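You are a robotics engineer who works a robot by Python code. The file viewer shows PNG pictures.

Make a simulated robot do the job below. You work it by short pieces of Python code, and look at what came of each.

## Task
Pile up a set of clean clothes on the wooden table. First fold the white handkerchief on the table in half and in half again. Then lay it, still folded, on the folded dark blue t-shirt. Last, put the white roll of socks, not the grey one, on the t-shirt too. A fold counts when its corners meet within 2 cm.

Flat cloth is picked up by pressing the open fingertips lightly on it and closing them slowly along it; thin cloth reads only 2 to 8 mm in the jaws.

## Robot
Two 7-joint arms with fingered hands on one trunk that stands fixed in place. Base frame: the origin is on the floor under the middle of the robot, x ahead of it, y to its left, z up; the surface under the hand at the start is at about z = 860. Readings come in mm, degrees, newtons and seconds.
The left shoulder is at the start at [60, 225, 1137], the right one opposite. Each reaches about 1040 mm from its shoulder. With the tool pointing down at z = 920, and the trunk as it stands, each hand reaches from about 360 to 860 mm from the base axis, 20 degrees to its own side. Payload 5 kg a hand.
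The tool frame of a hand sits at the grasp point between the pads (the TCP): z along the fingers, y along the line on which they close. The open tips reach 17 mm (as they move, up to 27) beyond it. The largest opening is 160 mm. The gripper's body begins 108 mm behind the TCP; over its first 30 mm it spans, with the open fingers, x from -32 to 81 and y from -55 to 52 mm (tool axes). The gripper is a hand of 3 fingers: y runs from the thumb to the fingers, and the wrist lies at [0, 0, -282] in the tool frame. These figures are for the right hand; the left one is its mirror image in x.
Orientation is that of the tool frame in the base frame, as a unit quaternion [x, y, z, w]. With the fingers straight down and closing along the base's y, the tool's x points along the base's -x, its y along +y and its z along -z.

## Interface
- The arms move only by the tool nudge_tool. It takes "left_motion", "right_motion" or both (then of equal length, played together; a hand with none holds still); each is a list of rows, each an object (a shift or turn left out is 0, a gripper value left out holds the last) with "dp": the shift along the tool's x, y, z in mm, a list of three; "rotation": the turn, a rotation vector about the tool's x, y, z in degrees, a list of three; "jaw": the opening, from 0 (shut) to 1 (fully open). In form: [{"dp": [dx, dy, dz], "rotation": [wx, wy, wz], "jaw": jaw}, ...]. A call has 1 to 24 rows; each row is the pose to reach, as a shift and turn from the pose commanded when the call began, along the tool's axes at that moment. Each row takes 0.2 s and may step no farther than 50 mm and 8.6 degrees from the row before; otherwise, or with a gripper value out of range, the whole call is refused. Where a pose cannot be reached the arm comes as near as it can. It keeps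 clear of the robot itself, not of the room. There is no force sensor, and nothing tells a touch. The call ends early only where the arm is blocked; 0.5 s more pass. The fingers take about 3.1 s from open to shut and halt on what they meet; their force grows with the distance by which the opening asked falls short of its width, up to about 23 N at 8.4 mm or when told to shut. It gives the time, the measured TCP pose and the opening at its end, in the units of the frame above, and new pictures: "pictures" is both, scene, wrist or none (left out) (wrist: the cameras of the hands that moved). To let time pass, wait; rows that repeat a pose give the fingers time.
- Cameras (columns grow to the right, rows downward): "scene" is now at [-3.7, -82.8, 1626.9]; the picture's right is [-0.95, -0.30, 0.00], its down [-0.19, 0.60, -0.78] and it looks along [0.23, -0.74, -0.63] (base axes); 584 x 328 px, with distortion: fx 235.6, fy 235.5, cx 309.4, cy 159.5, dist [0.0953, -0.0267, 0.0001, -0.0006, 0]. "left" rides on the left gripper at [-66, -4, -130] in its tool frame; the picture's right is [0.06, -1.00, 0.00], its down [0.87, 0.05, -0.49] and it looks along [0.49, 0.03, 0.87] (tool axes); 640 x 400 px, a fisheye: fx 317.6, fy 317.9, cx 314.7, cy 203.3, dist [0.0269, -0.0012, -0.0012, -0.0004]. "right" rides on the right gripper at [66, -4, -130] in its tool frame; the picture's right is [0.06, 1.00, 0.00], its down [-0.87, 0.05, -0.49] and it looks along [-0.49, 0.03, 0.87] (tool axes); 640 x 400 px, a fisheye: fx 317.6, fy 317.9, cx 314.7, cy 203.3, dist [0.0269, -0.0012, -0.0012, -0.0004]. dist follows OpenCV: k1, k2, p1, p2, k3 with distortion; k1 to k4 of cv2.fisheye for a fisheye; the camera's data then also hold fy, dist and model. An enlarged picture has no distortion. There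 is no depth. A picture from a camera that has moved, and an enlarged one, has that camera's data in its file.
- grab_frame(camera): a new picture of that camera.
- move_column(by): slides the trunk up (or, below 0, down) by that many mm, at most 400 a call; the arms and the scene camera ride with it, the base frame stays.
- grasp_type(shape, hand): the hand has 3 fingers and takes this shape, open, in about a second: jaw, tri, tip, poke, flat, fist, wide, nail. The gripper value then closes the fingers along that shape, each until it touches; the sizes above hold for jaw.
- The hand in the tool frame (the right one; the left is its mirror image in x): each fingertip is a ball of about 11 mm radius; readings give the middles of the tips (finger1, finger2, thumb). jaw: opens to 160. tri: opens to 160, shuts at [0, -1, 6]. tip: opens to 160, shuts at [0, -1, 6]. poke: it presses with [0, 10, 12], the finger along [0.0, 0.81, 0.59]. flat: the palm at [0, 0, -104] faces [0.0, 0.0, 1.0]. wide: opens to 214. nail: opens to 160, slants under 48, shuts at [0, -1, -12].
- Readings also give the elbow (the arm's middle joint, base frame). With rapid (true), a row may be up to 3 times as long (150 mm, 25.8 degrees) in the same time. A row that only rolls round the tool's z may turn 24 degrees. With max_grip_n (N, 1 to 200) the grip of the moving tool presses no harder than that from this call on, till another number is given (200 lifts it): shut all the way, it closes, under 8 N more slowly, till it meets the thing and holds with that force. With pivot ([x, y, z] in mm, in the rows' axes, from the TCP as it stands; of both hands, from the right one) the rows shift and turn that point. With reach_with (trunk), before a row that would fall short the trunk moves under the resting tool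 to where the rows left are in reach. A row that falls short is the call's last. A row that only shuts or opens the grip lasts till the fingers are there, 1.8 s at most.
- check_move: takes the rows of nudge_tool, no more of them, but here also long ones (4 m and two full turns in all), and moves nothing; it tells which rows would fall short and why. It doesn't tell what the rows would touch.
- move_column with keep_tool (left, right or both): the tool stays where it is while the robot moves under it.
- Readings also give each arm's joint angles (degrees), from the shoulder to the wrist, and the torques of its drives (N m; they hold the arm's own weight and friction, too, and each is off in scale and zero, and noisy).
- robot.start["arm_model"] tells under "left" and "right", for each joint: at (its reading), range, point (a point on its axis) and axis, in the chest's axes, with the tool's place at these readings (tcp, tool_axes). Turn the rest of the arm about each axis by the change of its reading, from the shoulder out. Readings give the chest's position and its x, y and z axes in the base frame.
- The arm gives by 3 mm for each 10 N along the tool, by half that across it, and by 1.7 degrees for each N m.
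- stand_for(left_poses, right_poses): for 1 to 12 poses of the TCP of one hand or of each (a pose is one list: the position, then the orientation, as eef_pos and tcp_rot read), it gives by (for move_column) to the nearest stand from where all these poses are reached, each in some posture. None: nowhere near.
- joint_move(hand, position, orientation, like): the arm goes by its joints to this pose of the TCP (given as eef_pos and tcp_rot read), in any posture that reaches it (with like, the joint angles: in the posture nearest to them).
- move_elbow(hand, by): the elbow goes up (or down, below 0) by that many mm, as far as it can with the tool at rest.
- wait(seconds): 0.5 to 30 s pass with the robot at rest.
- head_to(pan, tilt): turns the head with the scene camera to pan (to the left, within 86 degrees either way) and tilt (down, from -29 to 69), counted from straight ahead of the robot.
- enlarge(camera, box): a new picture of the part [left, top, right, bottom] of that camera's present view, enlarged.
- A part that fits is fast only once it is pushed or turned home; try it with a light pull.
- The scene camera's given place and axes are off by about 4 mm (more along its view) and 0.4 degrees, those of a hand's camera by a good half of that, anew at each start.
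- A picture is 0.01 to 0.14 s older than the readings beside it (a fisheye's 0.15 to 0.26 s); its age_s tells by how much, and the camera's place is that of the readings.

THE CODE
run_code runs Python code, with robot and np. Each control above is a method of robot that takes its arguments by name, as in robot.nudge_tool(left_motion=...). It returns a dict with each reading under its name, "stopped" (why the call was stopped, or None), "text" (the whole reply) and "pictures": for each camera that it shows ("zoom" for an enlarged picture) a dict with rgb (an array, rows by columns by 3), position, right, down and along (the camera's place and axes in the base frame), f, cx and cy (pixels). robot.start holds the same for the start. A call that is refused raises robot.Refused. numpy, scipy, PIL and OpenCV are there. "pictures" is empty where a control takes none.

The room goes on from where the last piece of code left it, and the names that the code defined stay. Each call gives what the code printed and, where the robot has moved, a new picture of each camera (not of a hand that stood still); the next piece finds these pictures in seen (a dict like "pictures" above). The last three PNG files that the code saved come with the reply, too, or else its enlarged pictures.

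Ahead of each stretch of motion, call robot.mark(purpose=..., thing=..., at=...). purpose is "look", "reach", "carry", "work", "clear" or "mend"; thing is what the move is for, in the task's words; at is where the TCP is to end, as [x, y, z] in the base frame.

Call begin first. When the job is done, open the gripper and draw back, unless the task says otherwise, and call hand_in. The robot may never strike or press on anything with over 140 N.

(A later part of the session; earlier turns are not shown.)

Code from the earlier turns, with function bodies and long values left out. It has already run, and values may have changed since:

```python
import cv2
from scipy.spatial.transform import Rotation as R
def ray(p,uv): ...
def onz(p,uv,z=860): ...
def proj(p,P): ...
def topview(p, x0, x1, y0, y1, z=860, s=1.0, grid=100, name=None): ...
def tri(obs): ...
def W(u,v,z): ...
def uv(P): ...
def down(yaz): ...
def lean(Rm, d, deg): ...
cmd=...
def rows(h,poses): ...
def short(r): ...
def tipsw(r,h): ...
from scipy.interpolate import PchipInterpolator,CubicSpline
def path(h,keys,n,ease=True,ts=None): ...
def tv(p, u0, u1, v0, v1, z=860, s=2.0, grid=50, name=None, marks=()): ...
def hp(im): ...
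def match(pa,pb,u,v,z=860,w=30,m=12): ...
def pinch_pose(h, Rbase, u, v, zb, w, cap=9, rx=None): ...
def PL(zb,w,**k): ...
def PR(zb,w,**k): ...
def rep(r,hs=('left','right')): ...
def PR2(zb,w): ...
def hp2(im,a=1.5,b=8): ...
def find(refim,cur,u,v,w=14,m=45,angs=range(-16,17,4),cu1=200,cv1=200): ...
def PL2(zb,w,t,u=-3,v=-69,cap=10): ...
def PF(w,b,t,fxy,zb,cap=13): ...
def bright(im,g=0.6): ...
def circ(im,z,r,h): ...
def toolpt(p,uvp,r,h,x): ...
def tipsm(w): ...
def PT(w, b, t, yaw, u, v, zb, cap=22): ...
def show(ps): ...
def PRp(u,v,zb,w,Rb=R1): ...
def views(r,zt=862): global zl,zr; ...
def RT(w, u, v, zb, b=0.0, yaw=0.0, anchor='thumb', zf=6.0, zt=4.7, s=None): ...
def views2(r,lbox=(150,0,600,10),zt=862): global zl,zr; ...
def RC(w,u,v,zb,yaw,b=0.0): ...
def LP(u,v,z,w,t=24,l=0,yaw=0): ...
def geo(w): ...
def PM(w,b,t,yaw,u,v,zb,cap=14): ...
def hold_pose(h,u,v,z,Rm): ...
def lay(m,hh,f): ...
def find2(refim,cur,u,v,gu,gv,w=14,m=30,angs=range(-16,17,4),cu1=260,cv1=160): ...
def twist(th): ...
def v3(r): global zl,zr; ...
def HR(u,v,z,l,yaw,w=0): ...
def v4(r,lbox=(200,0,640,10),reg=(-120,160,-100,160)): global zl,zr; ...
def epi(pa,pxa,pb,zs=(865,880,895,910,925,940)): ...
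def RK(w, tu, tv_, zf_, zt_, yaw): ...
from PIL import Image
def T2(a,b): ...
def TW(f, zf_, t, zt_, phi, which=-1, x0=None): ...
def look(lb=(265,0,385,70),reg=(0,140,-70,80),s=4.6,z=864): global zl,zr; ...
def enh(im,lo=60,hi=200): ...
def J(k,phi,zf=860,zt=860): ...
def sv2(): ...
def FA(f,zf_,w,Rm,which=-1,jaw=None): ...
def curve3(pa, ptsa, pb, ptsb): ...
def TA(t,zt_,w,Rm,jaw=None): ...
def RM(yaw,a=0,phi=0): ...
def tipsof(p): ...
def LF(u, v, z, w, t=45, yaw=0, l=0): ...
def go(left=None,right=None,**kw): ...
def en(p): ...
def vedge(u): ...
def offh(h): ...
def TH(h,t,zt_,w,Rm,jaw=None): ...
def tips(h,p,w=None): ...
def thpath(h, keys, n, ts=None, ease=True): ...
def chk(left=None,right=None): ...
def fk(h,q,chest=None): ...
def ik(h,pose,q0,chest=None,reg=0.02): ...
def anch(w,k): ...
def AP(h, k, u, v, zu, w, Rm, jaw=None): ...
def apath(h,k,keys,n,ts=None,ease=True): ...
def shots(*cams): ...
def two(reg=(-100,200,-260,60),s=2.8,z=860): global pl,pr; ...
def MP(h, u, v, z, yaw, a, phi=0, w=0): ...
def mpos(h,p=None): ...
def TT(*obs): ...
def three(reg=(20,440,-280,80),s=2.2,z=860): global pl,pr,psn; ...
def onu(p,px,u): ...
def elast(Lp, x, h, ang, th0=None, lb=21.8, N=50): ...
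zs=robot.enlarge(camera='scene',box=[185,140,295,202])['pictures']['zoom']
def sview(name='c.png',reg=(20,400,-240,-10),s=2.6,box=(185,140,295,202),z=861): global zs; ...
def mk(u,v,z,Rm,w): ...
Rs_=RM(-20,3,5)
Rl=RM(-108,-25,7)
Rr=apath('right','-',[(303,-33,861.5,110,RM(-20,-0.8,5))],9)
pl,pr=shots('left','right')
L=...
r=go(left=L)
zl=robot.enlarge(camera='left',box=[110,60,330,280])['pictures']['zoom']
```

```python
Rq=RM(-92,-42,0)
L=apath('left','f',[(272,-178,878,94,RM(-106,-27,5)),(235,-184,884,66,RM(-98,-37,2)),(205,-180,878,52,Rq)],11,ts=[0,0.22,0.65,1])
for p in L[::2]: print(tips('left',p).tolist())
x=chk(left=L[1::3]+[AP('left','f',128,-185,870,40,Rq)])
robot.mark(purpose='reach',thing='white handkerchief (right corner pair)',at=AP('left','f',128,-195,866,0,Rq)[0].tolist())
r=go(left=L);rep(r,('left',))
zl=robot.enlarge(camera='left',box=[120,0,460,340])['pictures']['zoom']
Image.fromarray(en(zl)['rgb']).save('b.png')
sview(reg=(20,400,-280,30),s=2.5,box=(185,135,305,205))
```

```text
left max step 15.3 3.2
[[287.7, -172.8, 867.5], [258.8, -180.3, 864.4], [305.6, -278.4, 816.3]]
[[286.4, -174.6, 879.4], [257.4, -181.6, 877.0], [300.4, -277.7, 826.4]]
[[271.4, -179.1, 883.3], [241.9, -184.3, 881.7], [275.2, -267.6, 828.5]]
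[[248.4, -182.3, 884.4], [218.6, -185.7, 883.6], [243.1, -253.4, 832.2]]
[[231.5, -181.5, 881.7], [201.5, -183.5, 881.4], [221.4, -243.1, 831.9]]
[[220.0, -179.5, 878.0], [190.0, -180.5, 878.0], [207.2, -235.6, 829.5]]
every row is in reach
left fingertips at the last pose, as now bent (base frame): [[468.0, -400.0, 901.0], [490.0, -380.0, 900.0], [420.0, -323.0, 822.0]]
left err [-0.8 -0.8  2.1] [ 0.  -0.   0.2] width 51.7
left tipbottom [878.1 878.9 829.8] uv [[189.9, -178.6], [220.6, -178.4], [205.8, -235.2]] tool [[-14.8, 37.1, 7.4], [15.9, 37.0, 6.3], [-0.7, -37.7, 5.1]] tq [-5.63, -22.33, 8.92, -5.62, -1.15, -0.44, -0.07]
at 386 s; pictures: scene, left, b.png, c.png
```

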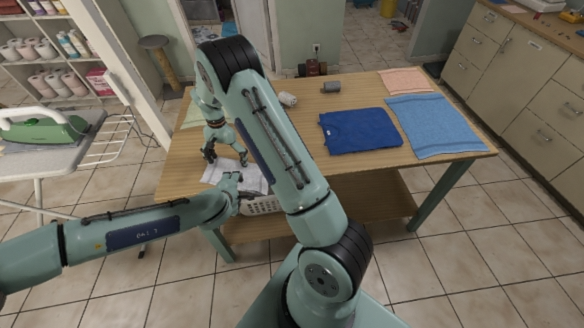

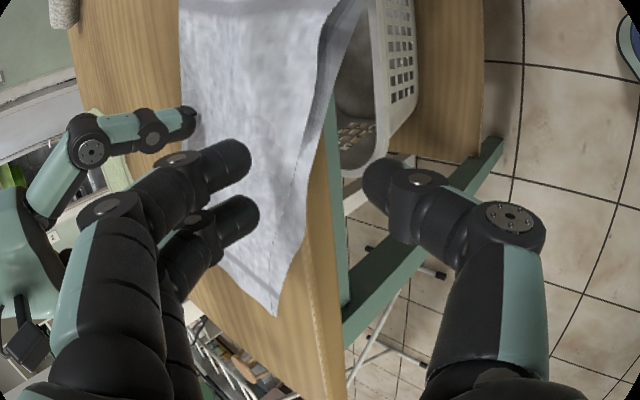

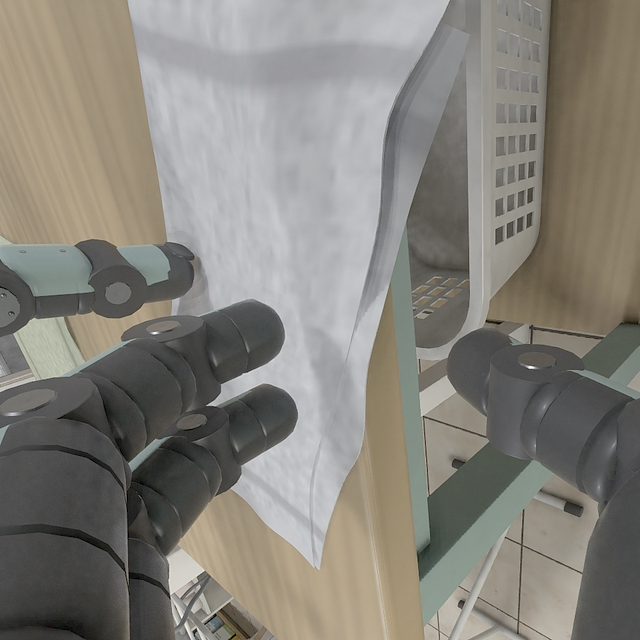

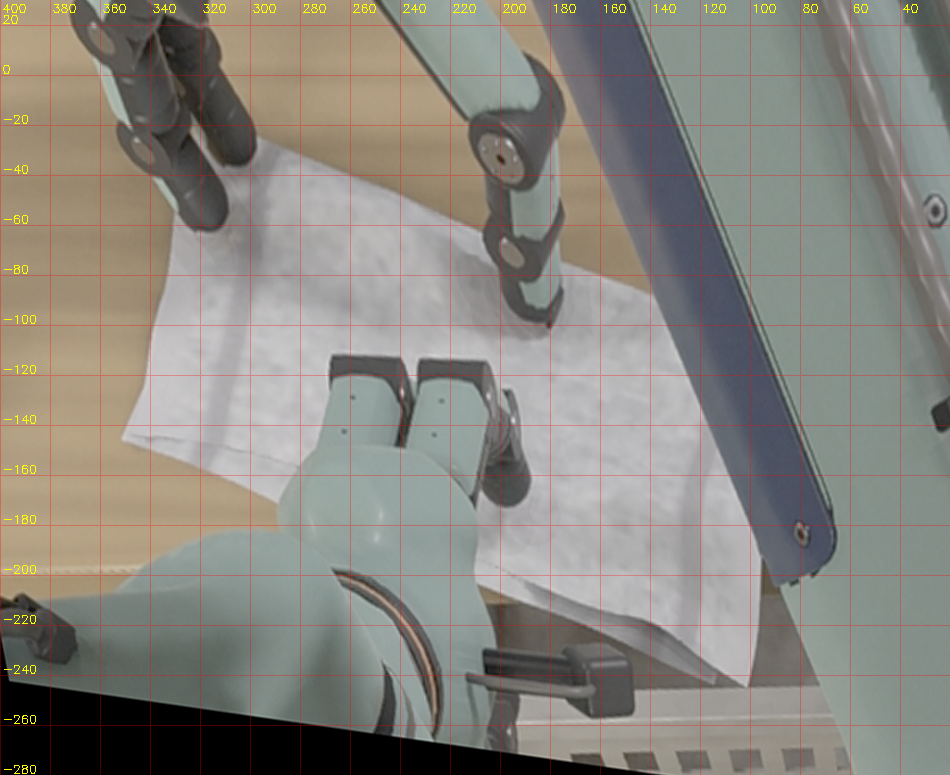

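```python
qD=proj(zs,np.array([W(114,-243.5,861)]))[0]
print('D',TT((zl,(469,36)),(zs,qD)))
print(epi(zs,qD,zl,zs=(820,830,840,850,860)))
eb=np.array([(469,36),(440,118),(410,205),(385,300),(366,380)],float);et=np.array([(448,0),(420,60),(392,110),(381,190),(362,300)],float)
sb=proj(zs,np.array([W(u,v,861) for u,v in [(114,-243.5),(140,-232),(170,-219),(200,-206)]]));st=proj(zs,np.array([W(u,v,861) for u,v in [(101,-244.5),(120,-233),(141,-219),(160,-215),(180,-207)]]))
curve3(zs,sb,zl,eb);curve3(zs,st,zl,et)
for z in (825,835,845,855): print(z,uv(onz(zl,eb,z)).tolist())
```

```text
D ([118.7, -219.5], 827.4, [2.3, 2.3])
[(820, [120.0, -218.0], [485.0, 42.0]), (830, [118.0, -224.0], [487.0, 28.0]), (840, [117.0, -230.0], [489.0, 11.0]), (850, [116.0, -236.0], [491.0, -10.0]), (860, [114.0, -243.0], [494.0, -37.0])]
[372. 282.] [ 118.7 -219.5] 827.4 [2.3, 2.3] 0.0
[339. 274.] [ 137.5 -241.4] 875.6 [0.0, 0.0] 0.87
[301. 265.] [ 164.8 -235.6] 886.0 [0.0, 0.0] 2.54
[263. 256.] [ 194.9 -220. ] 881.4 [0.0, 0.0] 3.75
[389. 281.] [ 107.1 -210.5] 818.1 [5.8, 5.8] 0.0
[364. 272.] [ 119.2 -236.9] 867.1 [0.0, 0.0] 0.0
[338. 260.] [ 137.6 -232.2] 880.7 [0.0, 0.0] 2.05
[314. 259.] [ 154.6 -233.4] 888.4 [0.0, 0.0] 3.17
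[288. 254.] [ 174.5 -223.6] 885.3 [0.1, 0.1] 3.93
825 [[118.0, -215.2], [136.9, -204.8], [162.5, -191.1], [199.7, -175.3], [241.7, -158.7]]
835 [[119.8, -221.5], [137.4, -211.9], [161.1, -199.1], [195.7, -184.4], [234.7, -169.0]]
845 [[121.7, -227.8], [137.8, -218.9], [159.8, -207.2], [191.6, -193.6], [227.6, -179.4]]
855 [[123.5, -234.1], [138.3, -226.0], [158.4, -215.2], [187.6, -202.8], [220.6, -189.8]]
at 386 s; pictures: none, as the robot has not moved
```

```python
Rq=RM(-92,-45,0)
L=apath('left','t',[(203,-210,829,42,Rq),(170,-209,832,40,Rq),(131,-211,838,40,Rq)],16,ts=[0,0.25,0.6,1])
r=go(left=L);rep(r,('left',))
zl=robot.enlarge(camera='left',box=[180,30,460,310])['pictures']['zoom']
Image.fromarray(en(zl)['rgb']).save('b.png')
sview(reg=(20,400,-280,30),s=2.5,box=(185,135,305,205))
```

```text
left max step 9.0 0.8
left err [-1.4 -1.   1.6] [-0.   0.   0.2] width 39.8
left tipbottom [881.4 880.3 836.5] uv [[113.5, -167.0], [143.9, -164.9], [130.2, -211.6]] tool [[-14.8, 30.9, 5.4], [15.7, 30.9, 7.0], [0.6, -32.7, 5.3]] tq [-5.48, -23.44, 9.11, -5.7, -1.18, -0.21, -0.11]
at 390 s; pictures: scene, left, b.png, c.png
```

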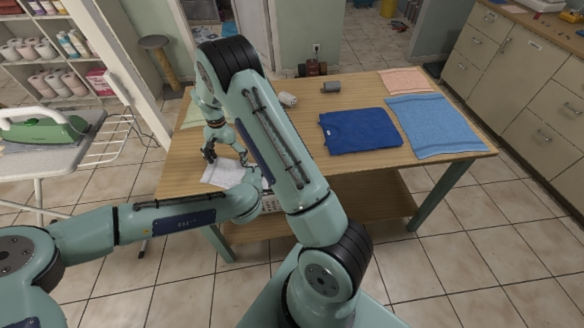

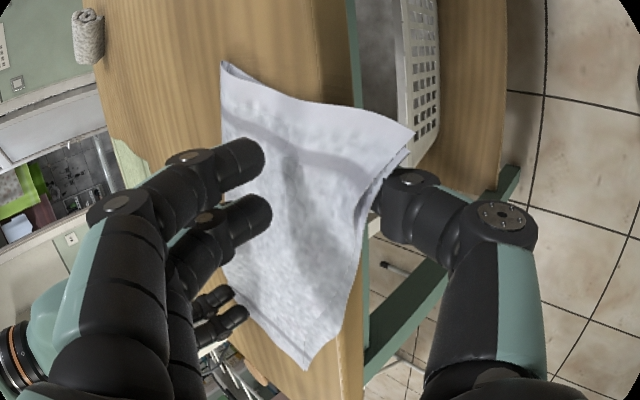

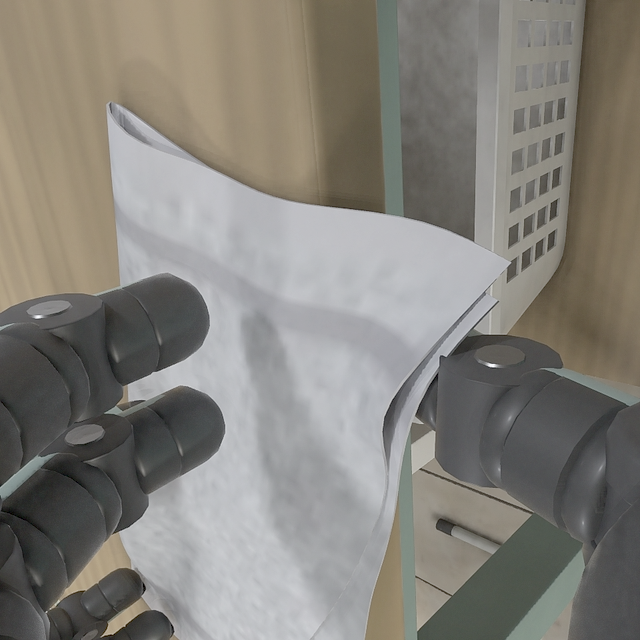

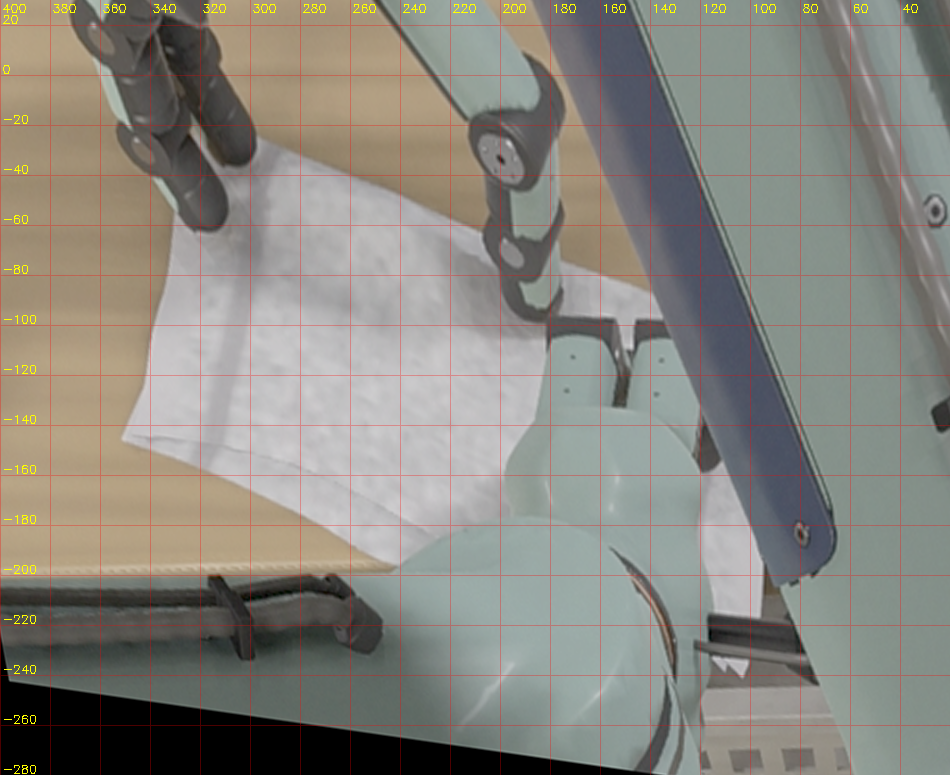

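```python
for z in (850,858,866):
    print(z,'A',uv(onz(zl,(509,262),z)),'D',uv(onz(zl,(498,300),z)),'short edge',uv(onz(zl,np.array([(430,222),(350,210),(270,195),(110,103)]),z)).tolist(),'F',uv(onz(zl,np.array([(440,335),(390,410),(385,480)]),z)).tolist())
print(TT((zl,(509,262)),(zs,proj(zs,np.array([W(102,-241,861)]))[0])),TT((zl,(498,300)),(zs,proj(zs,np.array([W(111,-239,861)]))[0])))
```

```text
850 A [[ 104.4 -230.4]] D [[ 112.7 -228.5]] short edge [[98.2, -211.2], [97.4, -188.0], [95.6, -159.3], [70.7, -83.7]] F [[123.9, -214.4], [149.1, -199.0], [173.2, -196.7]]
858 A [[ 101.8 -234.6]] D [[ 109.6 -232.9]] short edge [[96.0, -216.8], [95.3, -195.2], [93.6, -168.5], [70.5, -98.2]] F [[119.9, -219.7], [143.3, -205.5], [165.8, -203.3]]
866 A [[  99.2 -238.8]] D [[ 106.4 -237.2]] short edge [[93.9, -222.3], [93.2, -202.4], [91.7, -177.8], [70.3, -112.8]] F [[115.9, -225.1], [137.6, -211.9], [158.3, -209.8]]
([104.4, -230.6], 847.4, [1.5, 1.5]) ([113.3, -228.2], 846.7, [1.4, 1.4])
at 390 s; pictures: none, as the robot has not moved
```

```python
Rq=RM(-89,-45,0)
L=apath('left','t',[(121,-206,837,32,Rq),(121,-204,846,14,Rq),(121,-204,852,0,Rq)],10,ts=[0,0.35,0.7,1],ease=False)
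L=L+[L[-1]]*2
r=go(left=L,max_grip_n=12);rep(r,('left',))
zl=robot.enlarge(camera='left',box=[200,70,420,290])['pictures']['zoom']
Image.fromarray(en(zl)['rgb']).save('b.png')
print(r['left_joint angles'],r['right_joint angles'])
```

```text
left max step 4.3 0.9
left err [-1.  -0.7  2.4] [-0.1  0.1 -0.1] width 0.2
left tipbottom [861.1 861.2 849.4] uv [[106.0, -188.2], [135.1, -187.1], [120.0, -201.7]] tool [[-14.5, 7.1, 6.8], [14.6, 8.2, 7.8], [-0.2, -10.6, 5.7]] tq [-5.19, -21.73, 7.8, -5.28, -0.79, -0.18, -0.27]
[-21.6, 81.3, 45.9, 105.5, -151.0, 68.3, 79.7] [-2.1, 45.1, -27.6, 86.2, -9.3, 57.2, -59.5]
at 393 s; pictures: scene, left, b.png
```

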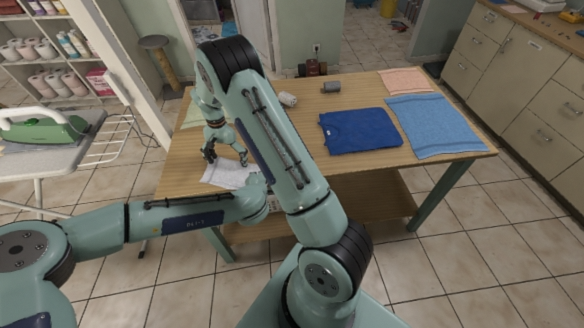

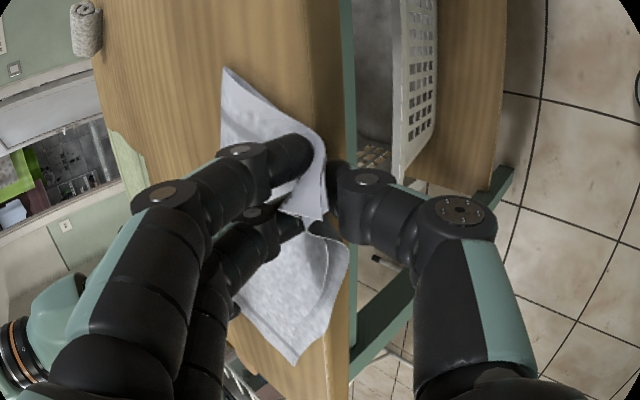

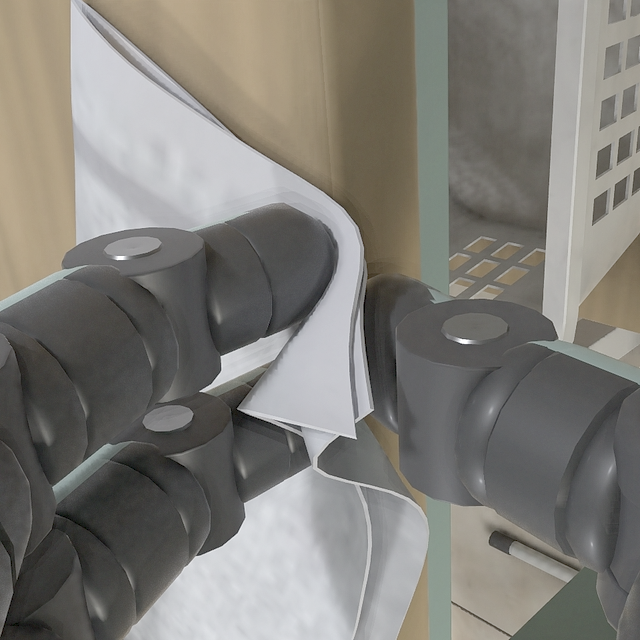

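```python
Fd=np.array([0.936,0.352]);nd=np.array([-0.352,0.936])
def RR(psi,a,rho): return RM(psi,-a)*R.from_rotvec([0,0,np.radians(rho)])
S0=mpos('left');print(S0)
Sx=np.array([304,-120,886.])
tt=np.array([0,0.14,0.32,0.5,0.68,0.86,1])
fF=[0,0.07,0.27,0.5,0.72,0.91,1];hh=[S0[2],905,943,956,948,915,886];nn=[0,3,9,12,9,3,0]
aa=[45,44,42,40,38,37,37];ro=[0,-14,-50,-90,-128,-163,-180];ps=[-89,-92,-100,-110,-120,-128,-131]
def f2(t):
    g=lambda y:float(PchipInterpolator(tt,y)(t))
    q=S0[:2]+(Sx[:2]-S0[:2])*g(fF)+nd*g(nn)
    return AP('left','m',q[0],q[1],g(hh)-11,0,RR(g(ps),g(aa),g(ro)))
q=np.array(r['left_joint angles'])
for t in np.linspace(0,1,11):
    q,e=ik('left',f2(t),q);print(round(t,1),mpos('left',f2(t)),q.round(0),round(e,1))
x=chk(left=[f2(t) for t in np.linspace(0.05,1,20)])
pr_=TW((303,-33),861.5,(224,-72),861.5,14);print(TW.info)
```

```text
[ 120.8 -196.7  868.5]
0.0 [ 120.8 -196.7  868.5] [ -22.   81.   46.  105. -151.   68.   80.] 0.0
0.1 [ 128.2 -191.4  895.3] [ -19.   80.   50.  105. -147.   68.   82.] 0.0
0.2 [ 141.8 -182.5  919.7] [ -14.   81.   56.  104. -143.   67.   86.] 0.0
0.3 [ 162.8 -169.9  940.5] [  -9.   83.   62.  101. -137.   67.   92.] 0.0
0.4 [ 184.9 -158.2  951.1] [  -5.   86.   68.   97. -132.   67.   97.] 0.0
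0.5 [ 208.2 -147.1  956. ] [  -2.   89.   73.   92. -127.   68.  103.] 0.0
0.6 [ 231.5 -138.7  953.1] [  -0.   92.   77.   86. -122.   70.  109.] 0.0
0.7 [ 253.9 -131.8  946.1] [   1.   94.   80.   81. -118.   73.  115.] 0.0
0.8 [ 275.6 -126.5  927.8] [   1.   97.   83.   75. -116.   75.  122.] 0.0
0.9 [ 292.3 -122.7  907. ] [   2.   99.   84.   70. -114.   76.  129.] 0.0
1.0 [ 304. -120.  886.] [   2.  101.   85.   67. -114.   77.  135.] 0.0
every row is in reach
left fingertips at the last pose, as now bent (base frame): [[653.0, -296.0, 881.0], [623.0, -297.0, 879.0], [638.0, -310.0, 892.0]]
(array([ 64.7, -16.7,  -3.2]), array([311., -61.]), np.float64(868.7))
at 393 s; pictures: scene
```

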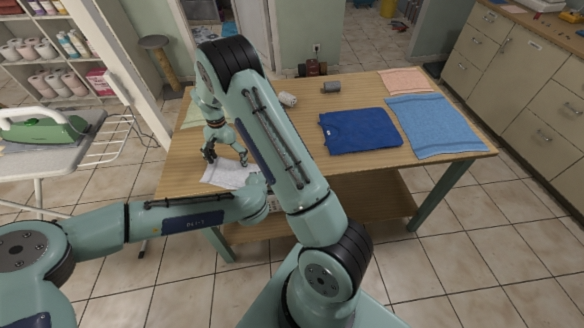

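```python
pr_=TW((303,-33),862,(224,-72),862.5,14);wq=TW.info[0][0]
pa=TW((303,-33),862,(186,-91),872,7);wa=TW.info[0][0]
pb=TW((303,-33),862,(223,-72),872,14);wb=TW.info[0][0]
Rr=apath('right','-',[(303,-33,862,wa,pa[1]),(303,-33,862,wb,pb[1]),(303,-33,862,wq,pr_[1])],9,ts=[0,0.2,0.75,1],ease=False)
L=[f2(t) for t in np.linspace(0,0.1,10)[1:]**1]
robot.mark(purpose='work',thing='white handkerchief (second fold)',at=f2(1)[0].tolist())
r=go(left=L,right=Rr);rep(r,('right',))
L=[f2(t) for t in np.linspace(0.1,0.5,13)[1:]]
r=go(left=L);rep(r,('left',))
sview(reg=(20,400,-240,70),s=2.5,box=(185,130,305,200))
pl,pr=shots('left','right')
```

```text
right max step 5.8 2.8
left err [0.3 1.3 2.6] [0. 0. 0.] width 0.2
right err [ 0.2 -0.8  2.5] [-0.1  0.3  0.1] width 52.2
right tipbottom [870.9 864.1 866. ] uv [[302.2, -63.3], [294.2, -35.4], [230.1, -68.5]] tool [[15.3, 34.9, 5.9], [-14.5, 34.9, 5.5], [-0.3, -35.9, 3.8]] tq [-12.05, -17.52, 2.26, -8.31, 0.21, 0.79, 0.08]
left err [-1.9 -0.2  2.5] [-0.  -0.4 -0.1] width 0.2
left tipbottom [953.3 934.1 944.4] uv [[209.8, -132.3], [216.8, -153.3], [198.1, -149.8]] tool [[-14.7, 7.5, 6.4], [14.6, 6.8, 6.8], [0.5, -9.5, 5.2]] tq [-6.51, -24.16, 10.9, -4.63, -0.69, -1.12, -0.22]
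at 399 s; pictures: scene, right, left, c.png
```

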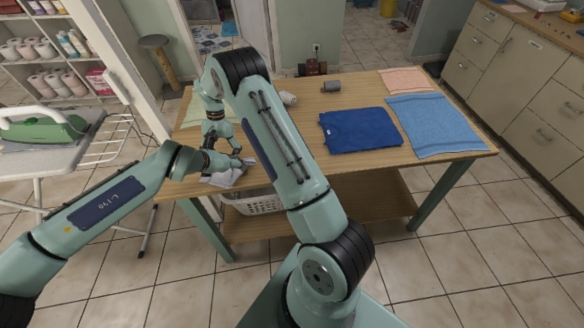

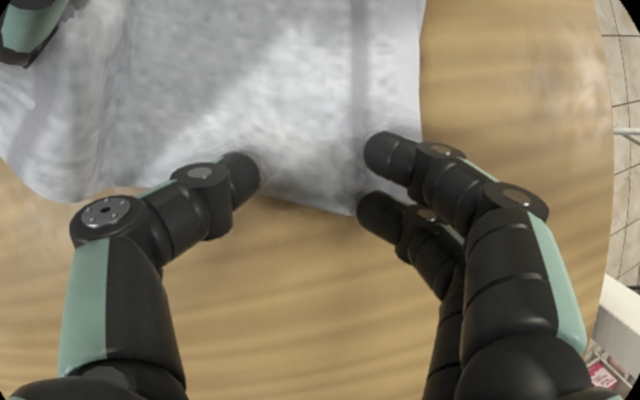

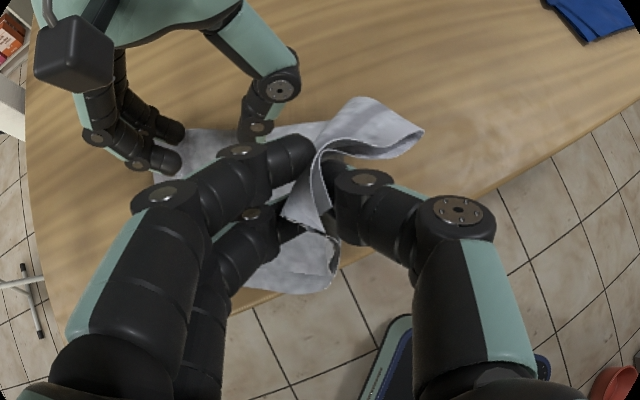

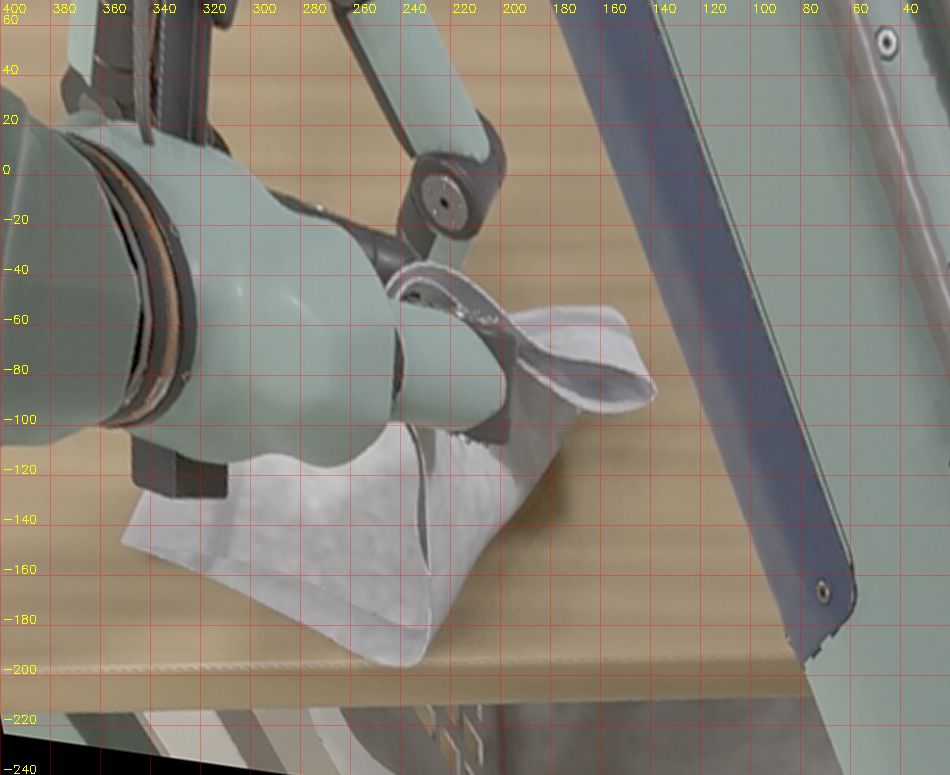

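```python
L=[f2(t) for t in np.linspace(0.5,0.88,13)[1:]]
r=go(left=L);rep(r,('left',))
zs=robot.enlarge(camera='scene',box=[185,130,305,200])['pictures']['zoom'];Image.fromarray(cv2.resize(en(zs)['rgb'],None,fx=1.6,fy=1.6,interpolation=cv2.INTER_CUBIC)).save('c.png')
pl,pr=shots('left','right')
Image.fromarray(cv2.resize(en(pl)['rgb'],None,fx=1.6,fy=1.6,interpolation=cv2.INTER_CUBIC)).save('a.png')
Image.fromarray(cv2.resize(en(pr)['rgb'],None,fx=1.6,fy=1.6,interpolation=cv2.INTER_CUBIC)).save('b.png')
```

```text
left err [-2.3 -0.4  0.9] [-0.3 -0.3 -0. ] width 0.2
left tipbottom [896.2 890.6 903.6] uv [[300.5, -113.2], [282.1, -136.2], [280.7, -119.0]] tool [[-15.4, 5.6, 6.4], [14.6, 6.8, 6.8], [0.5, -9.5, 5.2]] tq [-8.76, -26.19, 10.33, -0.75, -0.03, -0.94, -0.22]
at 403 s; pictures: scene, left, c.png, a.png, b.png
```

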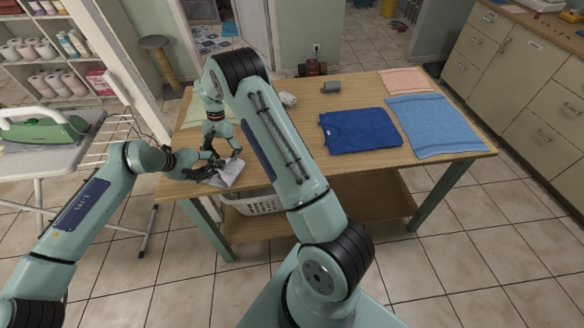

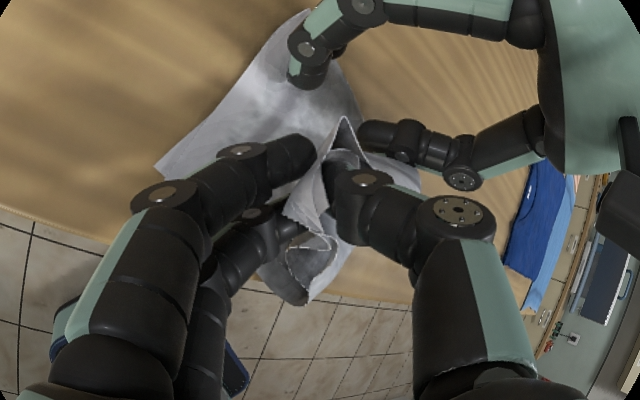

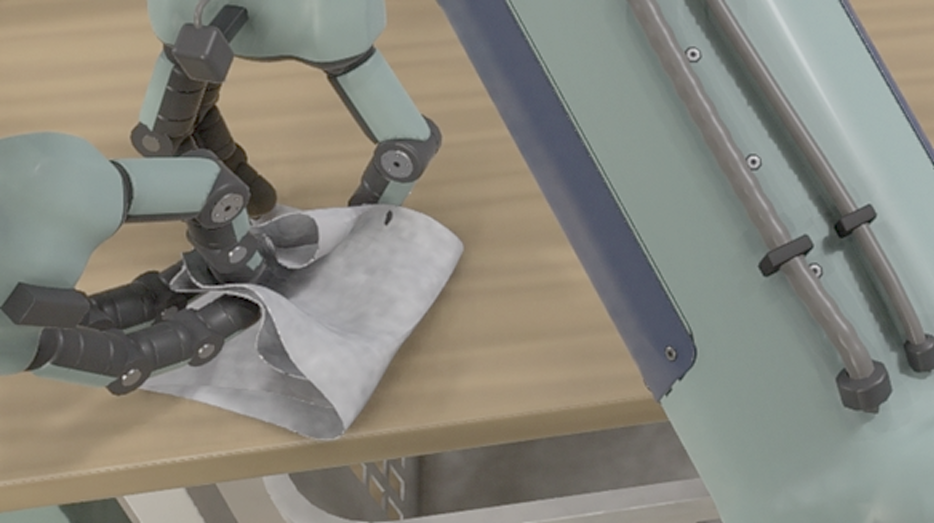

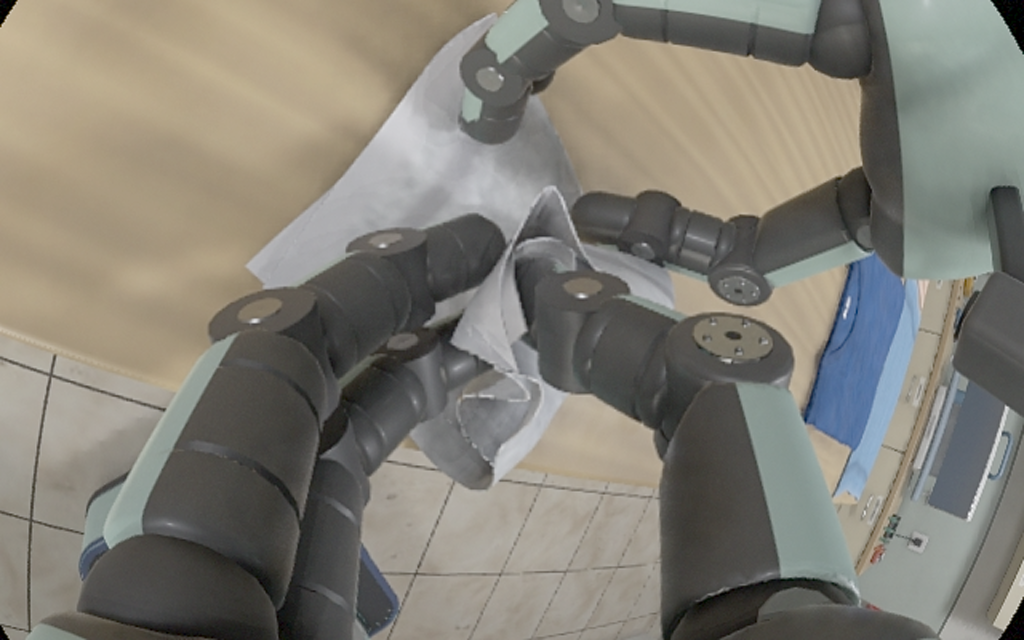

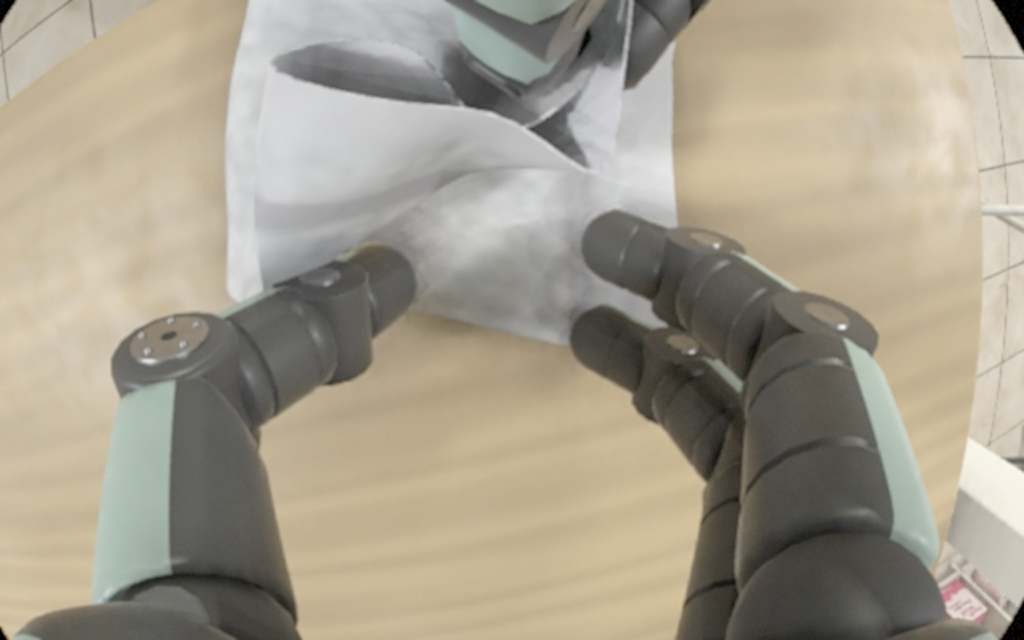

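```python
cmd['right'][2]=52.2/160
Rc=cmd['right'][1]
t0=tips('right',cmd['right'])[2];print(t0)
Rr=apath('right','t',[(t0[0]-2,t0[1]+10,871,56,Rc),(t0[0]-14,t0[1]+55,880,64,RM(-18,0,10)),(t0[0]-22,t0[1]+75,915,70,RM(-20,0,6))],10,ts=[0,0.22,0.65,1])
robot.mark(purpose='clear',thing='white handkerchief',at=Rr[-1][0].tolist())
r=go(right=Rr);rep(r,('right',))
def v3(box=(185,130,305,200)):
    global zs,pl,pr
    zs=robot.enlarge(camera='scene',box=list(box))['pictures']['zoom'];Image.fromarray(cv2.resize(en(zs)['rgb'],None,fx=1.6,fy=1.6,interpolation=cv2.INTER_CUBIC)).save('c.png')
    pl,pr=shots('left','right')
    Image.fromarray(cv2.resize(en(pl)['rgb'],None,fx=1.6,fy=1.6,interpolation=cv2.INTER_CUBIC)).save('a.png')
    Image.fromarray(cv2.resize(en(pr)['rgb'],None,fx=1.6,fy=1.6,interpolation=cv2.INTER_CUBIC)).save('b.png')
v3()
```

```text
[230.1 -70.1 862.8]
right max step 16.0 1.5
right err [1.6 1.1 2.1] [ 0.1 -0.2  0.2] width 69.4
right tipbottom [916.7 914.6 916.6] uv [[299.7, 21.7], [291.4, 50.4], [208.6, 5.4]] tool [[15.0, 44.5, 6.4], [-14.9, 46.4, 5.4], [-0.4, -46.8, 4.6]] tq [-11.73, -18.71, 1.57, -8.84, -0.1, 0.6, 0.03]
at 408 s; pictures: scene, right, c.png, a.png, b.png
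```

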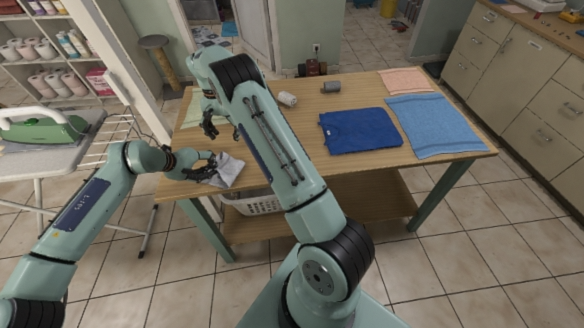

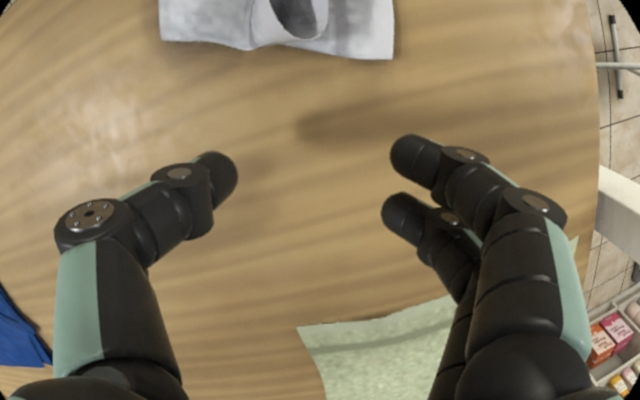

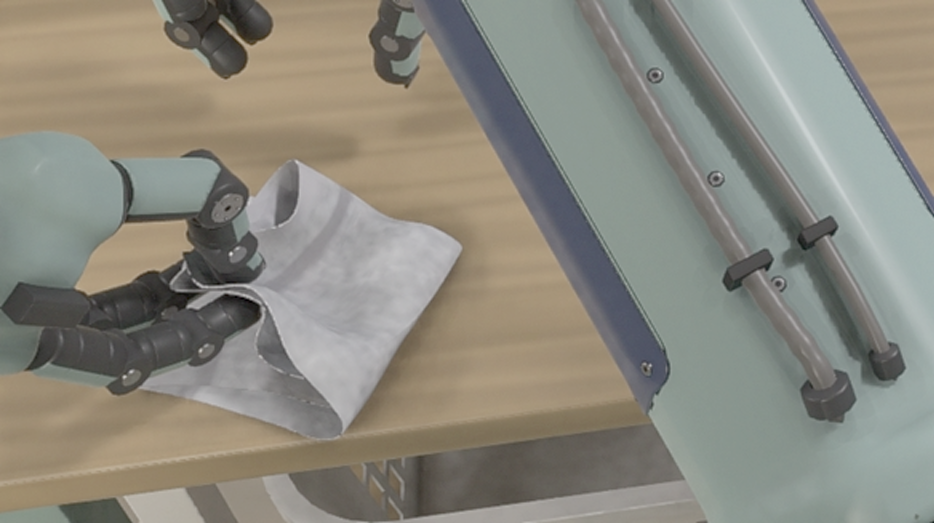

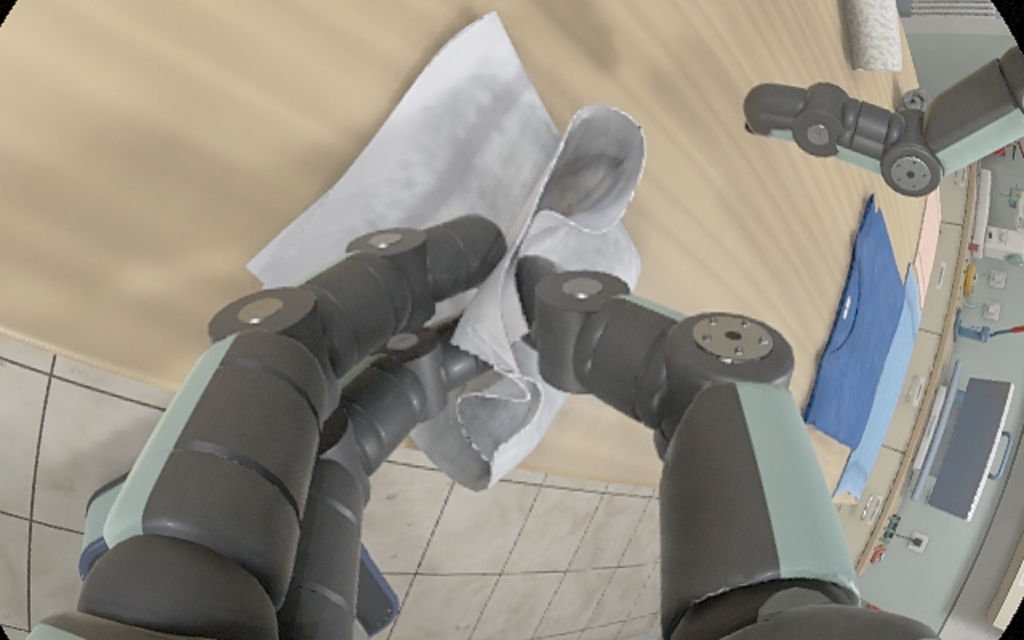

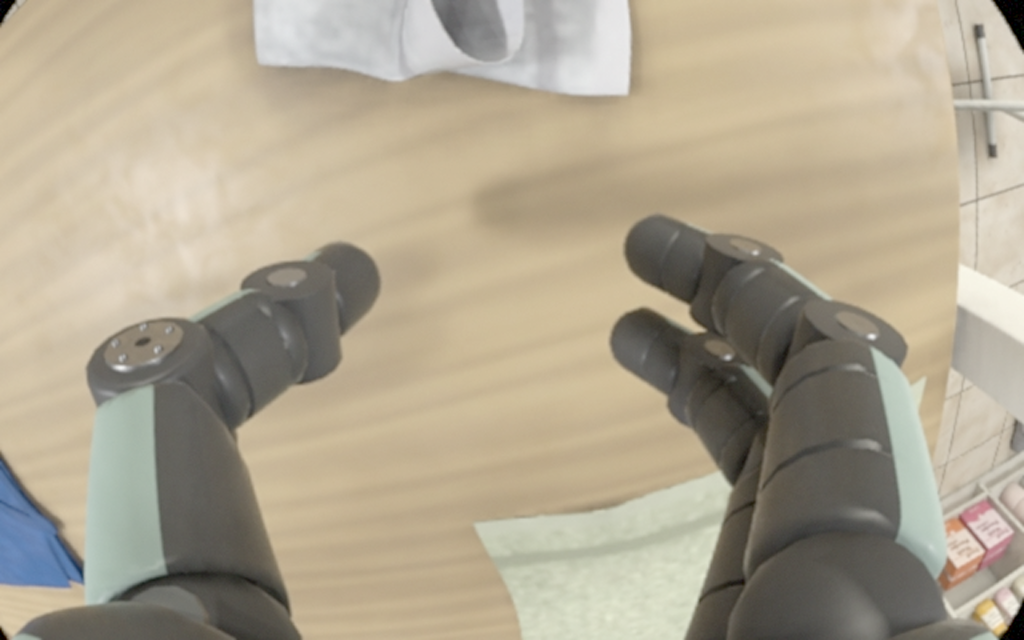

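```python
print('C',uv(onz(pl,(247/1.6,266/1.6),862)),'Eb',uv(onz(pl,(495/1.6,12/1.6),864)),uv(onz(pr,(630/1.6,95/1.6),864)))
L=[f2(t) for t in np.linspace(0.88,1,7)[1:]]
robot.mark(purpose='work',thing='white handkerchief (second fold)',at=f2(1)[0].tolist())
r=go(left=L);rep(r,('left',))
v3()
```

```text
C [[ 351.3 -147.2]] Eb [[314.6 -21.7]] [[319.9 -23.3]]
left err [-1.9  1.6  2.2] [-0.1 -0.4 -0.1] width 0.2
left tipbottom [870.1 868.9 880.1] uv [[317.6, -113.3], [295.5, -133.6], [298.1, -115.3]] tool [[-15.4, 5.6, 6.4], [14.6, 6.8, 6.8], [0.5, -9.5, 5.2]] tq [-8.96, -25.35, 8.2, -1.01, 0.12, -0.82, 0.07]
at 411 s; pictures: scene, left, c.png, a.png, b.png
```

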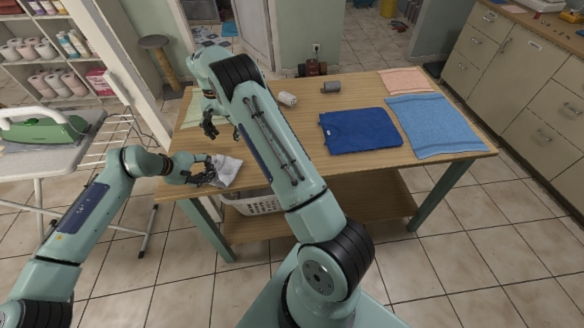

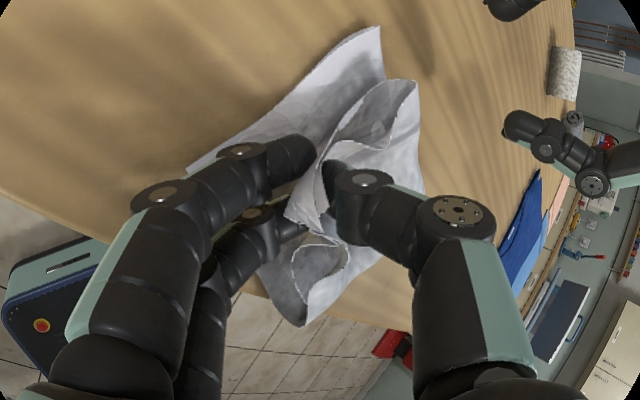

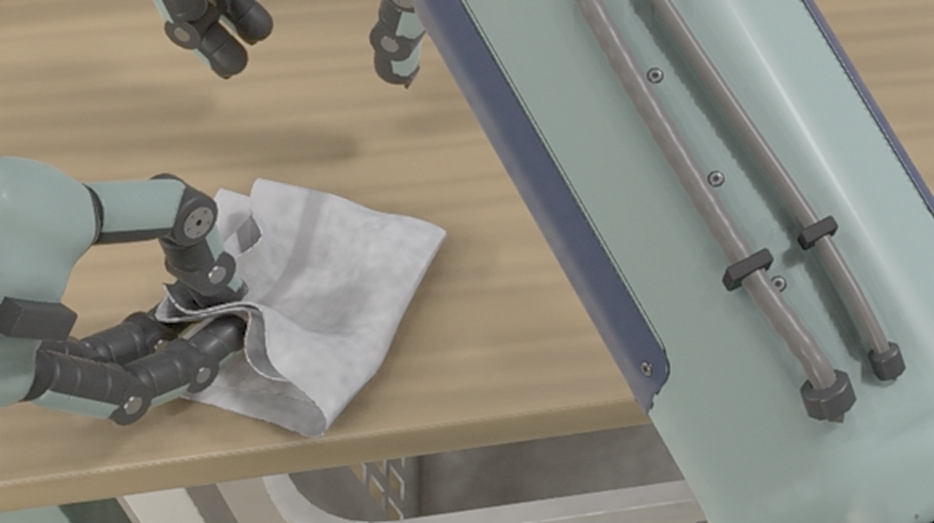

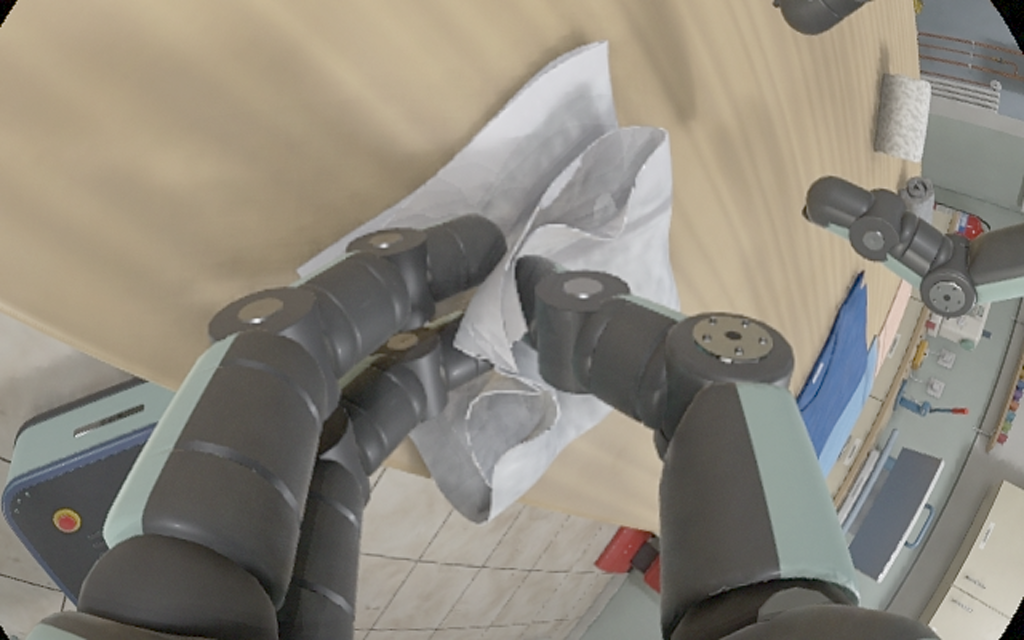

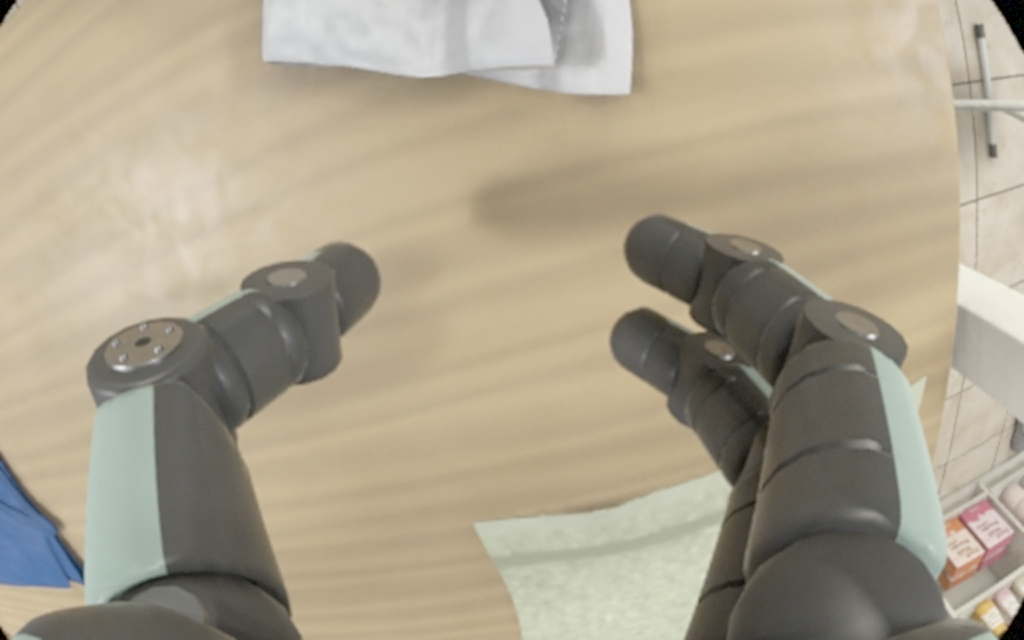

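```python
Eb=np.array([318,-22.]);
def Fn(p): d=np.array(p[:2],float)-Eb;return [round(float(d@Fd),1),round(float(d@nd),1)]
def uvFn(f,n): return Eb+f*Fd+n*nd
k=1/1.6
for nm,obs in {'Et':[(pr,(553*k,66*k)),(zs,(255*k,180*k))],'EtL':[(pr,(553*k,66*k)),(pl,(668*k,133*k))],'EtLS':[(zs,(255*k,180*k)),(pl,(668*k,133*k))],'K':[(pr,(263*k,60*k)),(zs,(446*k,231*k))],'Eb':[(pr,(631*k,93*k)),(pl,(606*k,41*k))],'M':[(pl,(485*k,522*k)),(zs,(320*k,435*k))],'tip':[(pl,(455*k,345*k)),(zs,(163*k,285*k))],'tip2':[(pl,(455*k,345*k)),(zs,(153*k,315*k))]}.items():
    t=TT(*obs);print(nm,t,Fn(t[0]))
print('C',Fn((351,-147)))
zl=robot.enlarge(camera='left',box=[240,20,460,340])['pictures']['zoom'];Image.fromarray(enh(zl['rgb'])).save('a.png')
zr=robot.enlarge(camera='right',box=[150,0,410,100])['pictures']['zoom'];Image.fromarray(enh(zr['rgb'])).save('b.png')
zs2=robot.enlarge(camera='scene',box=[195,148,255,193])['pictures']['zoom'];Image.fromarray(cv2.resize(enh(zs2['rgb']),None,fx=1.6,fy=1.6,interpolation=cv2.INTER_CUBIC)).save('c.png')
```

```text
Et ([289.6, -39.6], 889.5, [0.1, 0.1]) [-32.8, -6.5]
EtL ([289.2, -40.2], 890.9, [0.7, 0.7]) [-33.4, -6.9]
EtLS ([288.9, -41.0], 891.0, [0.1, 0.1]) [-33.9, -7.5]
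K ([188.7, -79.5], 876.4, [0.0, 0.0]) [-141.3, -8.3]
Eb ([318.2, -24.6], 869.6, [0.9, 0.9]) [-0.7, -2.5]
M ([242.8, -198.5], 877.9, [5.5, 5.5]) [-132.5, -138.7]
tip ([323.0, -133.4], 909.7, [8.4, 8.4]) [-34.5, -106.0]
tip2 ([325.1, -139.2], 904.4, [0.7, 0.7]) [-34.6, -112.2]
C [-13.1, -128.6]
at 411 s; pictures: a.png, b.png, c.png
```

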